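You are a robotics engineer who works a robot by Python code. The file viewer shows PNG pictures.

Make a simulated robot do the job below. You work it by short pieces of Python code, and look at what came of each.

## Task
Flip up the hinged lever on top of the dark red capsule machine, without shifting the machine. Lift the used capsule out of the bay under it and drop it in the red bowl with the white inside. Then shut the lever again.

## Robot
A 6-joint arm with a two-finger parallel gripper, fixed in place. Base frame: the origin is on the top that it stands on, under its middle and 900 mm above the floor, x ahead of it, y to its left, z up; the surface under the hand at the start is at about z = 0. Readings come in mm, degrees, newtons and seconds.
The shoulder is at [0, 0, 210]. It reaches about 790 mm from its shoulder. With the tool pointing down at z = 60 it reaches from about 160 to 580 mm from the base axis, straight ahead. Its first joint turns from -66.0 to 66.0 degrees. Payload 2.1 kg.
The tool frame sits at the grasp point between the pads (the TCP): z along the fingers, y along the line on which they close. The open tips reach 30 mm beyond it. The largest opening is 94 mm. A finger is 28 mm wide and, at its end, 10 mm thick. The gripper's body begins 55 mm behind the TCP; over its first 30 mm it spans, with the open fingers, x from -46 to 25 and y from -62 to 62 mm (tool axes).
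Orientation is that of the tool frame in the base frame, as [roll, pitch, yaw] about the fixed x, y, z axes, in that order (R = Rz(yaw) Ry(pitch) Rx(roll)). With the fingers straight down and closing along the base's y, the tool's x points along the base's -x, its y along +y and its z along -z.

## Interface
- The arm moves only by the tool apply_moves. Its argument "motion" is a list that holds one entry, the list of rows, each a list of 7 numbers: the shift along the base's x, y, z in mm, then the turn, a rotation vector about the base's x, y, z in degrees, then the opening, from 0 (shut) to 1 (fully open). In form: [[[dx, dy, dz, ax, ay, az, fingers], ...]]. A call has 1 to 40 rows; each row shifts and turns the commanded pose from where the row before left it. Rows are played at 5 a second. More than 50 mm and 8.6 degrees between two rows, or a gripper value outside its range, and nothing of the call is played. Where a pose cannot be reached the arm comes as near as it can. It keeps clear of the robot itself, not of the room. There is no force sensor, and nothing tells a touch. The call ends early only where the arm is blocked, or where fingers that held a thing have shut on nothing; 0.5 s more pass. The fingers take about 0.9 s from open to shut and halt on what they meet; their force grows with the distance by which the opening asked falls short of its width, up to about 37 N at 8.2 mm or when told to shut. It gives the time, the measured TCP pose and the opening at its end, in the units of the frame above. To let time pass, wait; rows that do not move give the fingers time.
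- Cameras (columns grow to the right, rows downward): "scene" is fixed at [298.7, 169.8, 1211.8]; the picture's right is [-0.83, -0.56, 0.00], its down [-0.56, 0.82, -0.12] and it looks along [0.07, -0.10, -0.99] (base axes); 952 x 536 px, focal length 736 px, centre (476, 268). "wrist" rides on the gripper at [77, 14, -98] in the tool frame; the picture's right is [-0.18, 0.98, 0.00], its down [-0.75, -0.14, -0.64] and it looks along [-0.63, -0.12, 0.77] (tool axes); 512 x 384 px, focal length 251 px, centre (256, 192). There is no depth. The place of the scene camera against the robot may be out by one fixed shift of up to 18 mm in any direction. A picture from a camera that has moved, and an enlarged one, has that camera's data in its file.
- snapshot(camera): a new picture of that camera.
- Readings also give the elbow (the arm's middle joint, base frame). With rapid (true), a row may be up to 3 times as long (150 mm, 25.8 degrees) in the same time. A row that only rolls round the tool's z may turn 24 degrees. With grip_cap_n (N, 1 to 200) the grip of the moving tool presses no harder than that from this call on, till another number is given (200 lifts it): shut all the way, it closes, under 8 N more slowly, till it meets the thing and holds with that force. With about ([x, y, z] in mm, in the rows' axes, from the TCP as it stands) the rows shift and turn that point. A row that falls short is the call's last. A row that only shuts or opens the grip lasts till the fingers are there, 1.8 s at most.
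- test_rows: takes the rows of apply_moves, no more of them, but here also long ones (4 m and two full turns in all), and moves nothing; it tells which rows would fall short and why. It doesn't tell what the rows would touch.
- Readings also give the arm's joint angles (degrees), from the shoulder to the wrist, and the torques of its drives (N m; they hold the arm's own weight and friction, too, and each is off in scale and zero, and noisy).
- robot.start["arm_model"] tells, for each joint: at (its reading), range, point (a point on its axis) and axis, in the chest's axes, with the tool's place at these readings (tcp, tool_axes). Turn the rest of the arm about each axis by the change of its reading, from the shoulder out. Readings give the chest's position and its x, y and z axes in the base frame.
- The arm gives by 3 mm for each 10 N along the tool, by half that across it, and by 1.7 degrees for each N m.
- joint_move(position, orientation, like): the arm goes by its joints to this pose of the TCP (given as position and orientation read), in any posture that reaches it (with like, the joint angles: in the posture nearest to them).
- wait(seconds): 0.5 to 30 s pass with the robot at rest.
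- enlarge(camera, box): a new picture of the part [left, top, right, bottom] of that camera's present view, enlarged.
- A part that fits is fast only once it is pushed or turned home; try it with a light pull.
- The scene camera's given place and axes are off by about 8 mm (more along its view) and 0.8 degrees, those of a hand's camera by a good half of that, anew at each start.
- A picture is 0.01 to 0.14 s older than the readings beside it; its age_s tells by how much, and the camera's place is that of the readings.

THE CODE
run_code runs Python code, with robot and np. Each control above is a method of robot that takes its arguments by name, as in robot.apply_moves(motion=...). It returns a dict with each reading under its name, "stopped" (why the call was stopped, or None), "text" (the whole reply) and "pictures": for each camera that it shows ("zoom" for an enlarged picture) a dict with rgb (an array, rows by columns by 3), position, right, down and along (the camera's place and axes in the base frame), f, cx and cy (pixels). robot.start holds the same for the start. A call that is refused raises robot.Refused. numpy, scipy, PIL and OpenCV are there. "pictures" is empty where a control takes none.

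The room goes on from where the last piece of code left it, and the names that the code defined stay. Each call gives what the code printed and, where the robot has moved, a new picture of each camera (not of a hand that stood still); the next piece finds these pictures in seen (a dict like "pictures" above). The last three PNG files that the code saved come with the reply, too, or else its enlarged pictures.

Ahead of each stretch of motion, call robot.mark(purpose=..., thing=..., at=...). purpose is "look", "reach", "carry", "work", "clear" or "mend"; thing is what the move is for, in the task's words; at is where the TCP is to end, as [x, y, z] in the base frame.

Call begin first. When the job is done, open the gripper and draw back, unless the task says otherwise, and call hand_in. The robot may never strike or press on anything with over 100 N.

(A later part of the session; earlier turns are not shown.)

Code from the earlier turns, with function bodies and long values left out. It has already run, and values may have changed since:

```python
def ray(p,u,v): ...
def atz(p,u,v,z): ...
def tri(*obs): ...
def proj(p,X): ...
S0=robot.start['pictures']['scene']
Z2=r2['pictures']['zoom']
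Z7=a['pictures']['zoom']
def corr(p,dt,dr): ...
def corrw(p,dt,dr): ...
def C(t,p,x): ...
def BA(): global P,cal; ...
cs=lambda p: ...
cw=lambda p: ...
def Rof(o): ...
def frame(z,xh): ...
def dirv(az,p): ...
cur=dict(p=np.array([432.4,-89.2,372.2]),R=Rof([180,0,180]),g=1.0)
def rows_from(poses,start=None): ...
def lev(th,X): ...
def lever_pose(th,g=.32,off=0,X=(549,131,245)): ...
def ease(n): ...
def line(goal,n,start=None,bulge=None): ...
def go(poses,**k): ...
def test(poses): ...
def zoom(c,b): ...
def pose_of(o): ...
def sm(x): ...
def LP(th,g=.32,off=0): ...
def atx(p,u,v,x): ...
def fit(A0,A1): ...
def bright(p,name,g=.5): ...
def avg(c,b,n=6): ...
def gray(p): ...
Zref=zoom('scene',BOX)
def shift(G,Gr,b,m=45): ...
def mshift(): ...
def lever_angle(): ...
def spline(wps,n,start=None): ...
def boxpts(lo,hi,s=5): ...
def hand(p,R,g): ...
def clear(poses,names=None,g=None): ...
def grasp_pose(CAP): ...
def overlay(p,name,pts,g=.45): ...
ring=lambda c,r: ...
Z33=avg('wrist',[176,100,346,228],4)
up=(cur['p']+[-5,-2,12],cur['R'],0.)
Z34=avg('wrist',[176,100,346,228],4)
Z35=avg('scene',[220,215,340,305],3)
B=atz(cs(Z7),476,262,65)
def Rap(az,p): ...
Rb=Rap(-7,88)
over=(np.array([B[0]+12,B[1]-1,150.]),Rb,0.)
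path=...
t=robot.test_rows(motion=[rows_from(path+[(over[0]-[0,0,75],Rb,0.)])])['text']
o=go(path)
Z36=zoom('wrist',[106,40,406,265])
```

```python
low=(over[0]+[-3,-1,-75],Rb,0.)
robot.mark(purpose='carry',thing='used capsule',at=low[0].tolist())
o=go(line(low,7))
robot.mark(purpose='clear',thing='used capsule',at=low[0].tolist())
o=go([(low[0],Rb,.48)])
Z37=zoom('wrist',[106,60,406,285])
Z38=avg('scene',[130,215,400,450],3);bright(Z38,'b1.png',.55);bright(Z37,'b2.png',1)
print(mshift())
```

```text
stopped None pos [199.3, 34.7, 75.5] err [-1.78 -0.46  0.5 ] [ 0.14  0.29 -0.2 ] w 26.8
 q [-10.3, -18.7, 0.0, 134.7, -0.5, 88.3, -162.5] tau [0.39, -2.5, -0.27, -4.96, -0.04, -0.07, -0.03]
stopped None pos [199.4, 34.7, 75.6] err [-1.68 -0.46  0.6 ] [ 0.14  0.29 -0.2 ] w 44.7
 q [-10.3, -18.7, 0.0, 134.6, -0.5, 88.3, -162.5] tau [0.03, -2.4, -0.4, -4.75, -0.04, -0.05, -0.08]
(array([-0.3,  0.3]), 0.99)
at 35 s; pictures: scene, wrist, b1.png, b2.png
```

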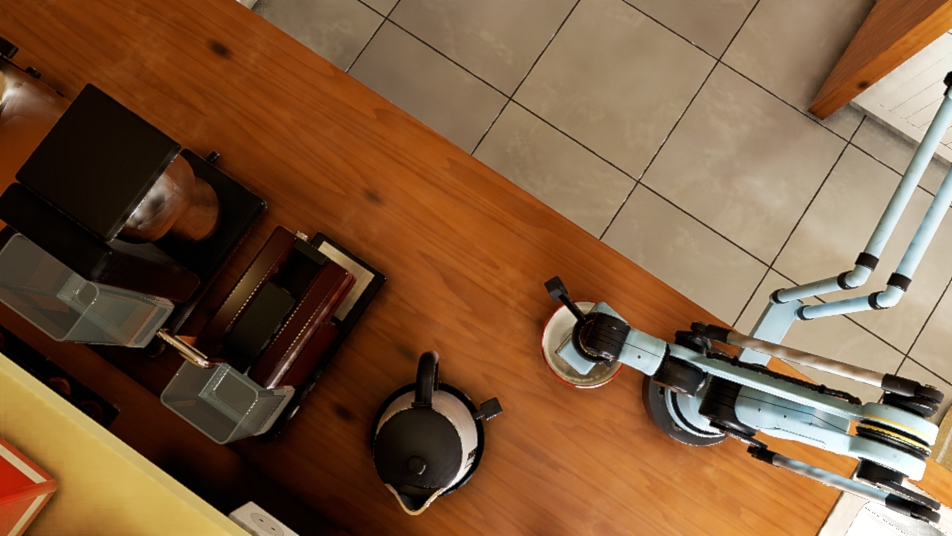

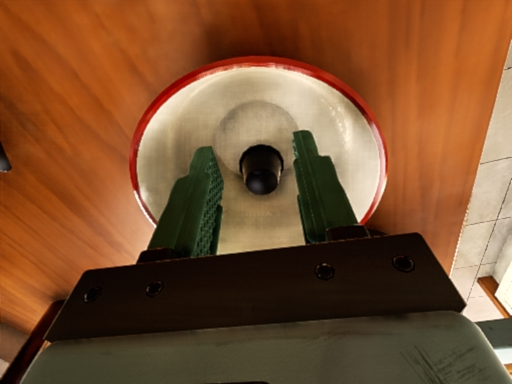

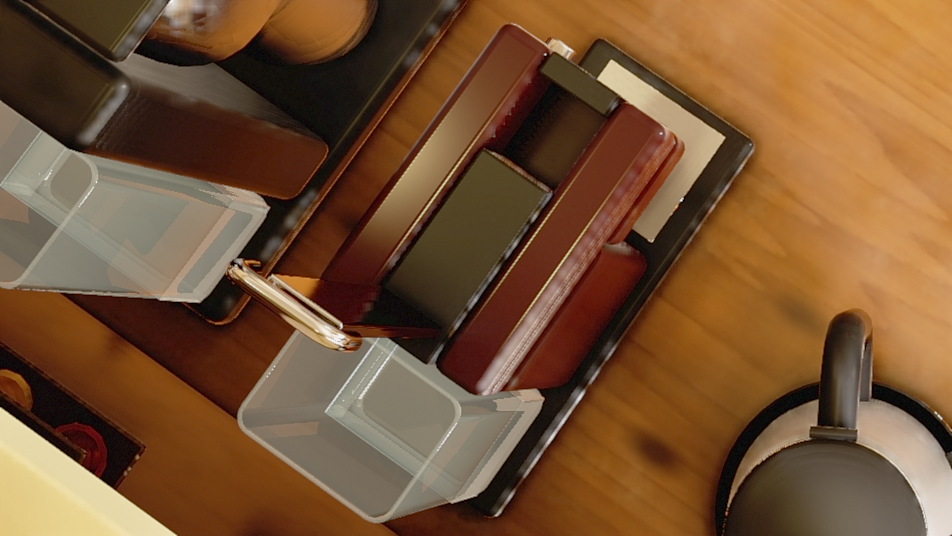

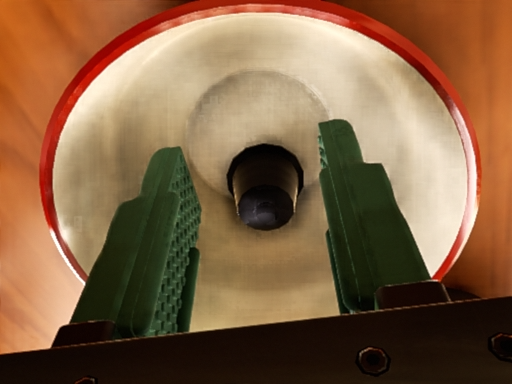

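```python
print('bar now',atz(cs(Z38),290,308,423))
cg=LP(87);pc=(cg[0]-55*cg[1][:,2],cg[1],.32)
path=spline([(np.array([206,37,140.]),Rap(-7,86),.48),(np.array([285,95,275.]),Rap(-3,62),.40),(np.array([420,265,415.]),Rap(4,24),.32),pc,cg],32)
clear(path,['machine','lever','kettle','khandle']);print(np.abs(np.array(rows_from(path))).max(0),max(np.linalg.norm(r[:3]) for r in rows_from(path)))
t=robot.test_rows(motion=[rows_from(path)])['text'];print(t)
assert t.startswith('every row')
robot.mark(purpose='reach',thing='lever of the capsule machine',at=cg[0].tolist())
o=go(path,grip_cap_n=200)
Z39=zoom('wrist',[170,100,350,235])
```

```text
bar now [575.65 320.65 423.  ]
machine 160.7 row 31; lever 3.7 row 31; kettle 96.8 row 15; khandle 64.3 row 13; 
[18.07 25.59 22.58  1.22  5.39  1.13  0.48] 37.18622161318247
every row is in reach
stopped None pos [549.4, 319.4, 423.9] err [ 0.4   0.17 -0.82] [-0.02  0.27 -0.16] w 31.7
 q [-40.3, 29.4, 0.0, 81.0, -69.0, 37.4, -103.9] tau [0.35, -11.45, -0.32, -6.59, -0.77, -0.28, -0.08]
at 41 s; pictures: scene, wrist, 154_zoom.png
```

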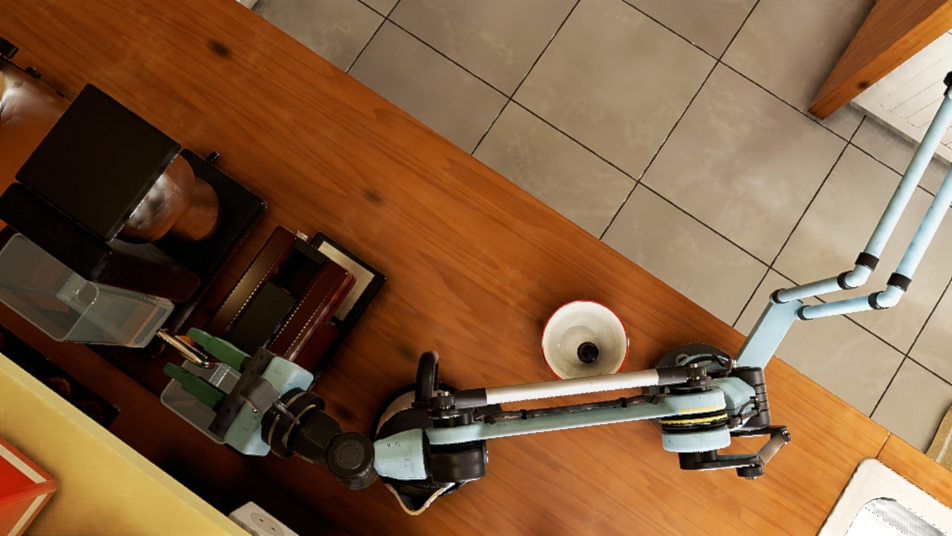

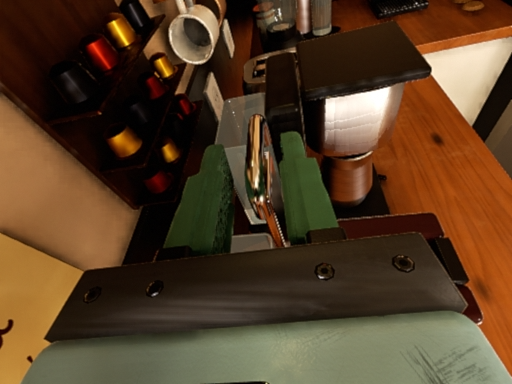

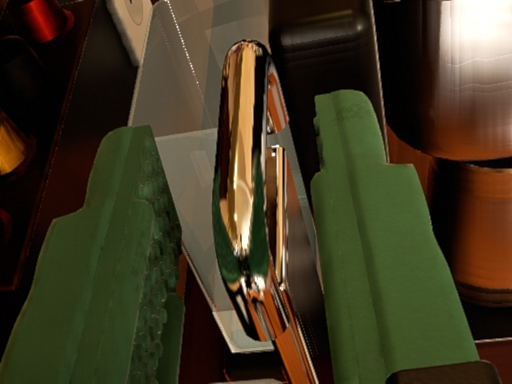

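```python
path=[LP(87*(1-u)) for u in ease(26)]
robot.mark(purpose='work',thing='lever of the capsule machine',at=path[-1][0].tolist())
o=go(path)
Z40=zoom('wrist',[170,100,330,220]);Z41=zoom('scene',[260,200,400,290])
def lever_gap():
    G=gray(zoom('scene',[240,210,360,300]));Gr=gray(Z2)
    k=Zref['f']/Z2['f']
    return shift(G,Gr,(395,100,470,230),80)[0]*k,shift(G,Gr,(290,70,390,190),20)[0]*k
print(lever_gap())
```

```text
stopped None pos [549.2, 128.3, 245.5] err [ 0.2 -0.2 -1.5] [-0.13  0.18  0.19] w 31.7
 q [-17.2, 17.0, 0.0, 122.9, -29.6, 23.4, -56.6] tau [0.39, -8.28, -0.54, -6.41, -0.21, -0.75, -0.13]
(array([-0.23,  0.23]), array([-0.23,  0.23]))
at 47 s; pictures: scene, wrist, 157_zoom.png, 158_zoom.png, 159_zoom.png
```

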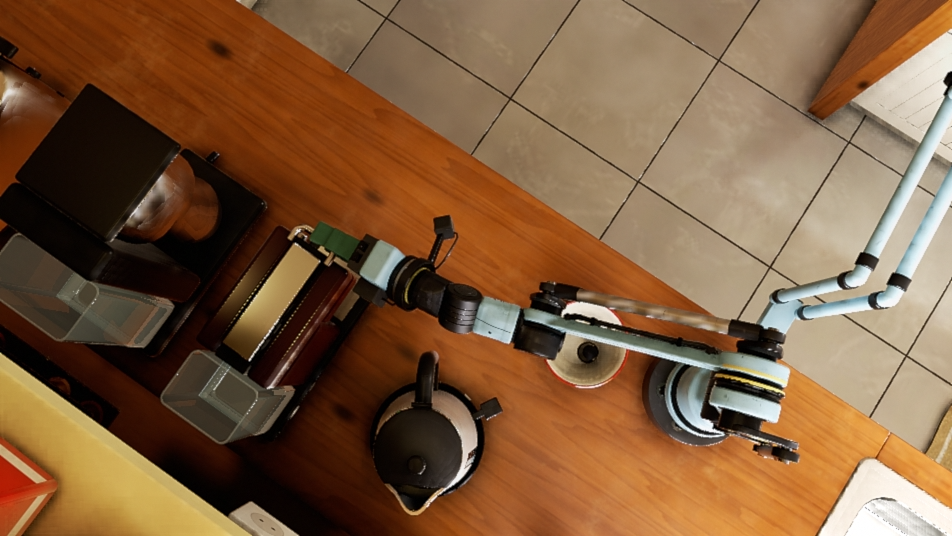

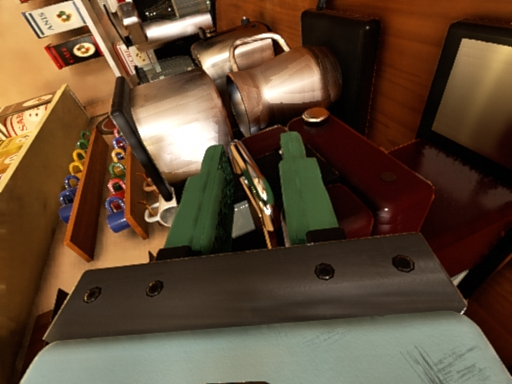

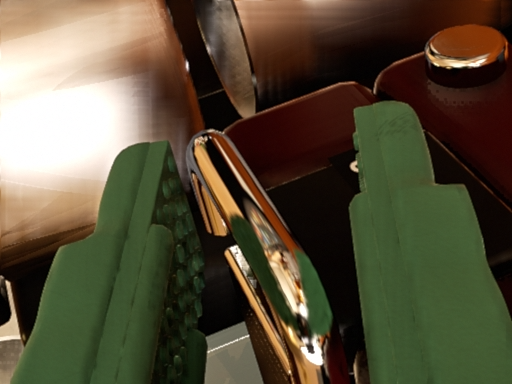

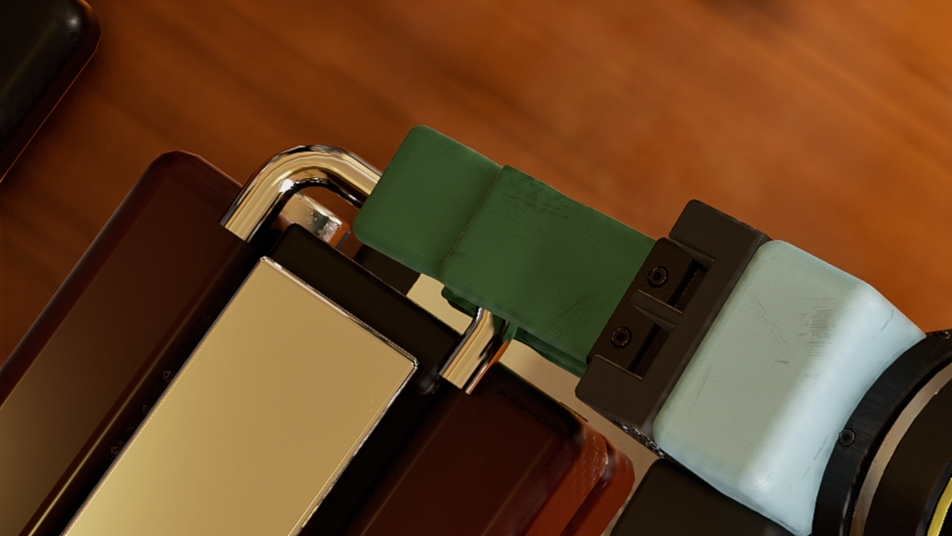

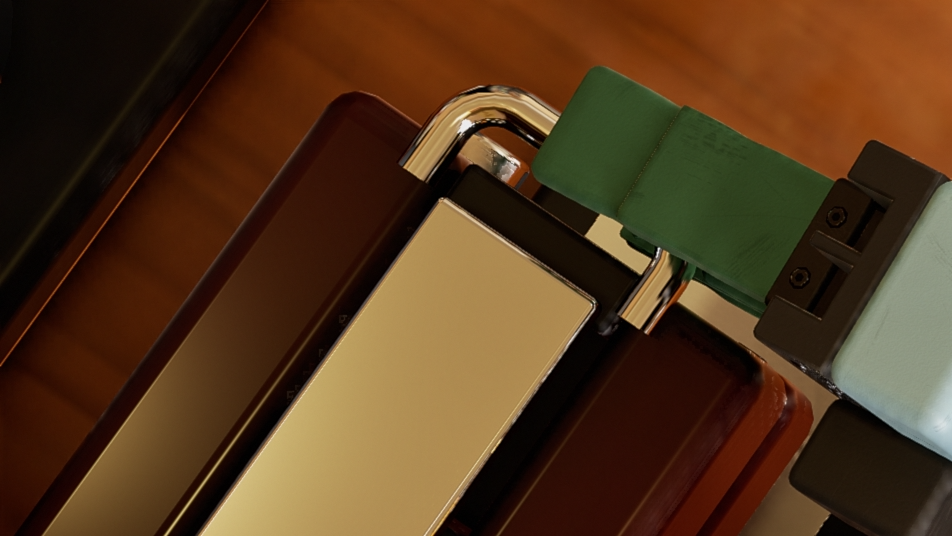

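```python
Rn=cur['R'];p=cur['p']
path=spline([(p-45*Rn[:,2],Rn,.34),(p-85*Rn[:,2]+[0,-22,10],Rn,.7),(np.array([445,50,330.]),Rn,1.)],12)
clear(path,['machine','kettle','khandle'])
t=robot.test_rows(motion=[rows_from(path)])['text'];print(t)
assert t.startswith('every row')
robot.mark(purpose='clear',thing='lever of the capsule machine',at=path[-1][0].tolist())
o=go(path)
print(lever_gap())
a=zoom('scene',[240,210,360,300]);b=zoom('scene',[520,290,650,400])
```

```text
machine 4.1 row 0; kettle 72.7 row 2; khandle 20.2 row 2; 
every row is in reach
stopped None pos [444.3, 50.3, 329.2] err [-0.7  0.3 -0.8] [ 0.07  0.3  -0.11] w 93.3
 q [-7.6, -18.9, 0.0, 101.3, -7.3, 20.3, -80.4] tau [-0.07, -4.91, -0.17, -7.18, -0.18, -0.96, 0.0]
(array([-0.23,  0.23]), array([-0.23,  0.23]))
at 50 s; pictures: scene, wrist, 163_zoom.png, 164_zoom.png, 165_zoom.png
```

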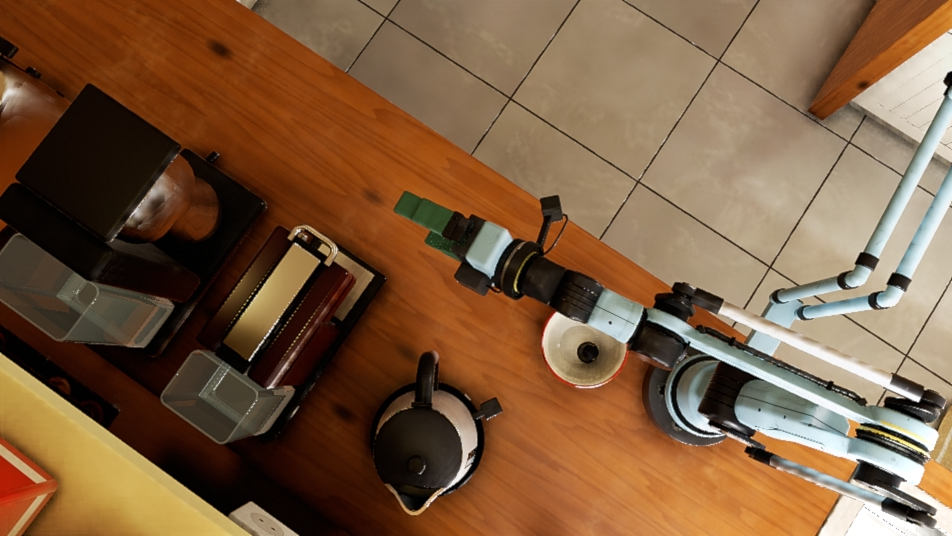

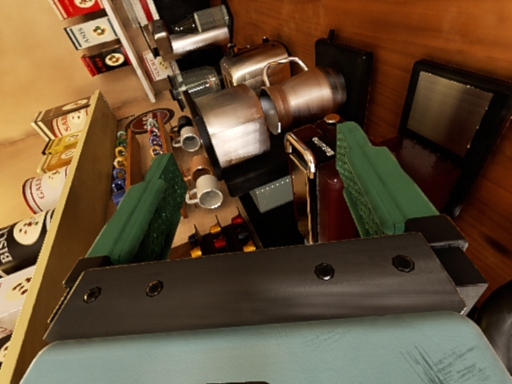

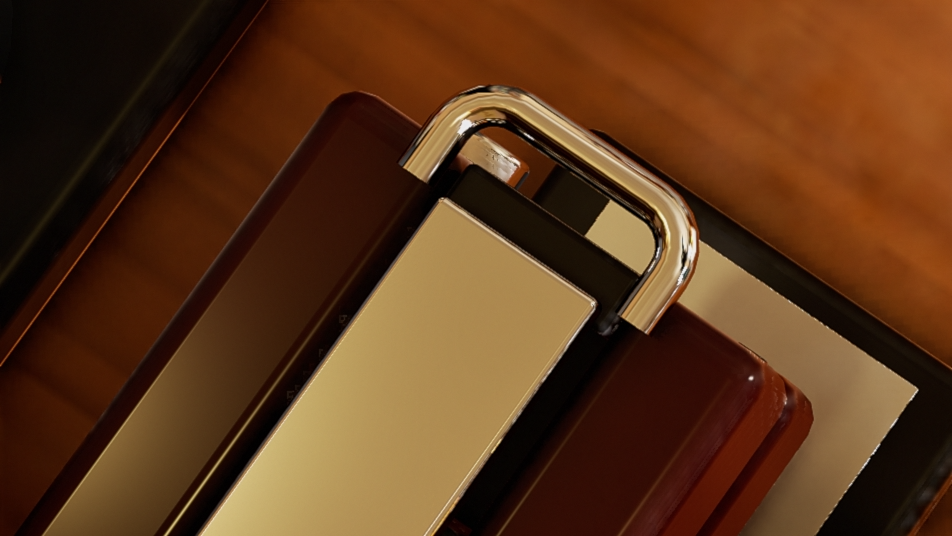

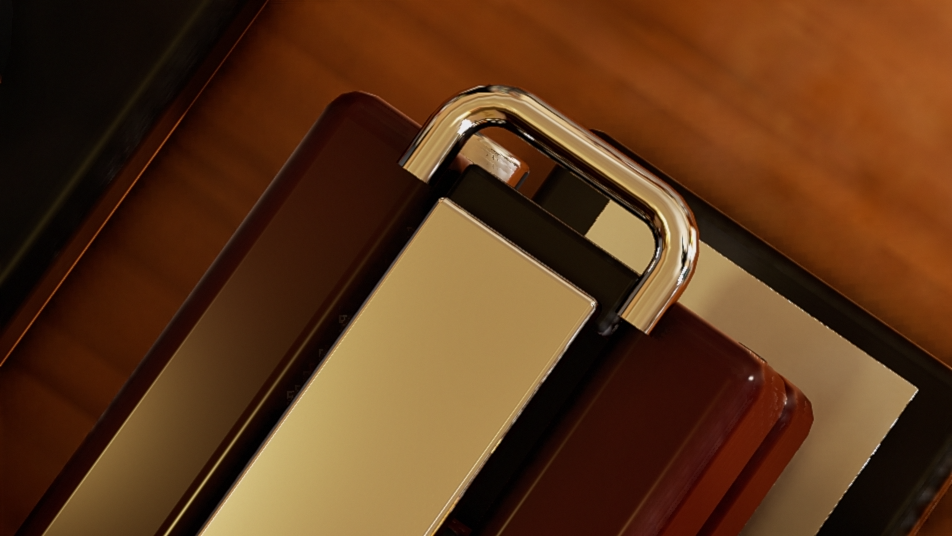

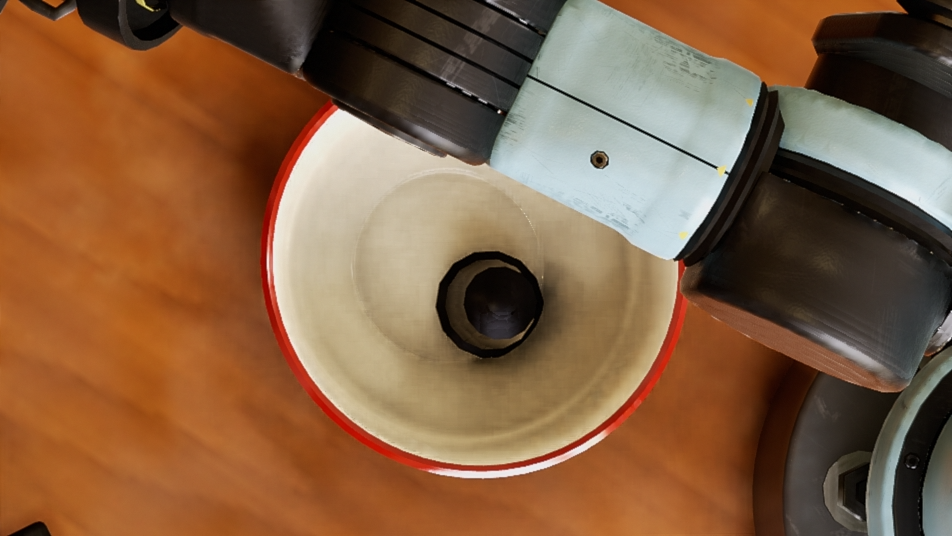

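Request:
hand_in()

```text
Handed in.
```

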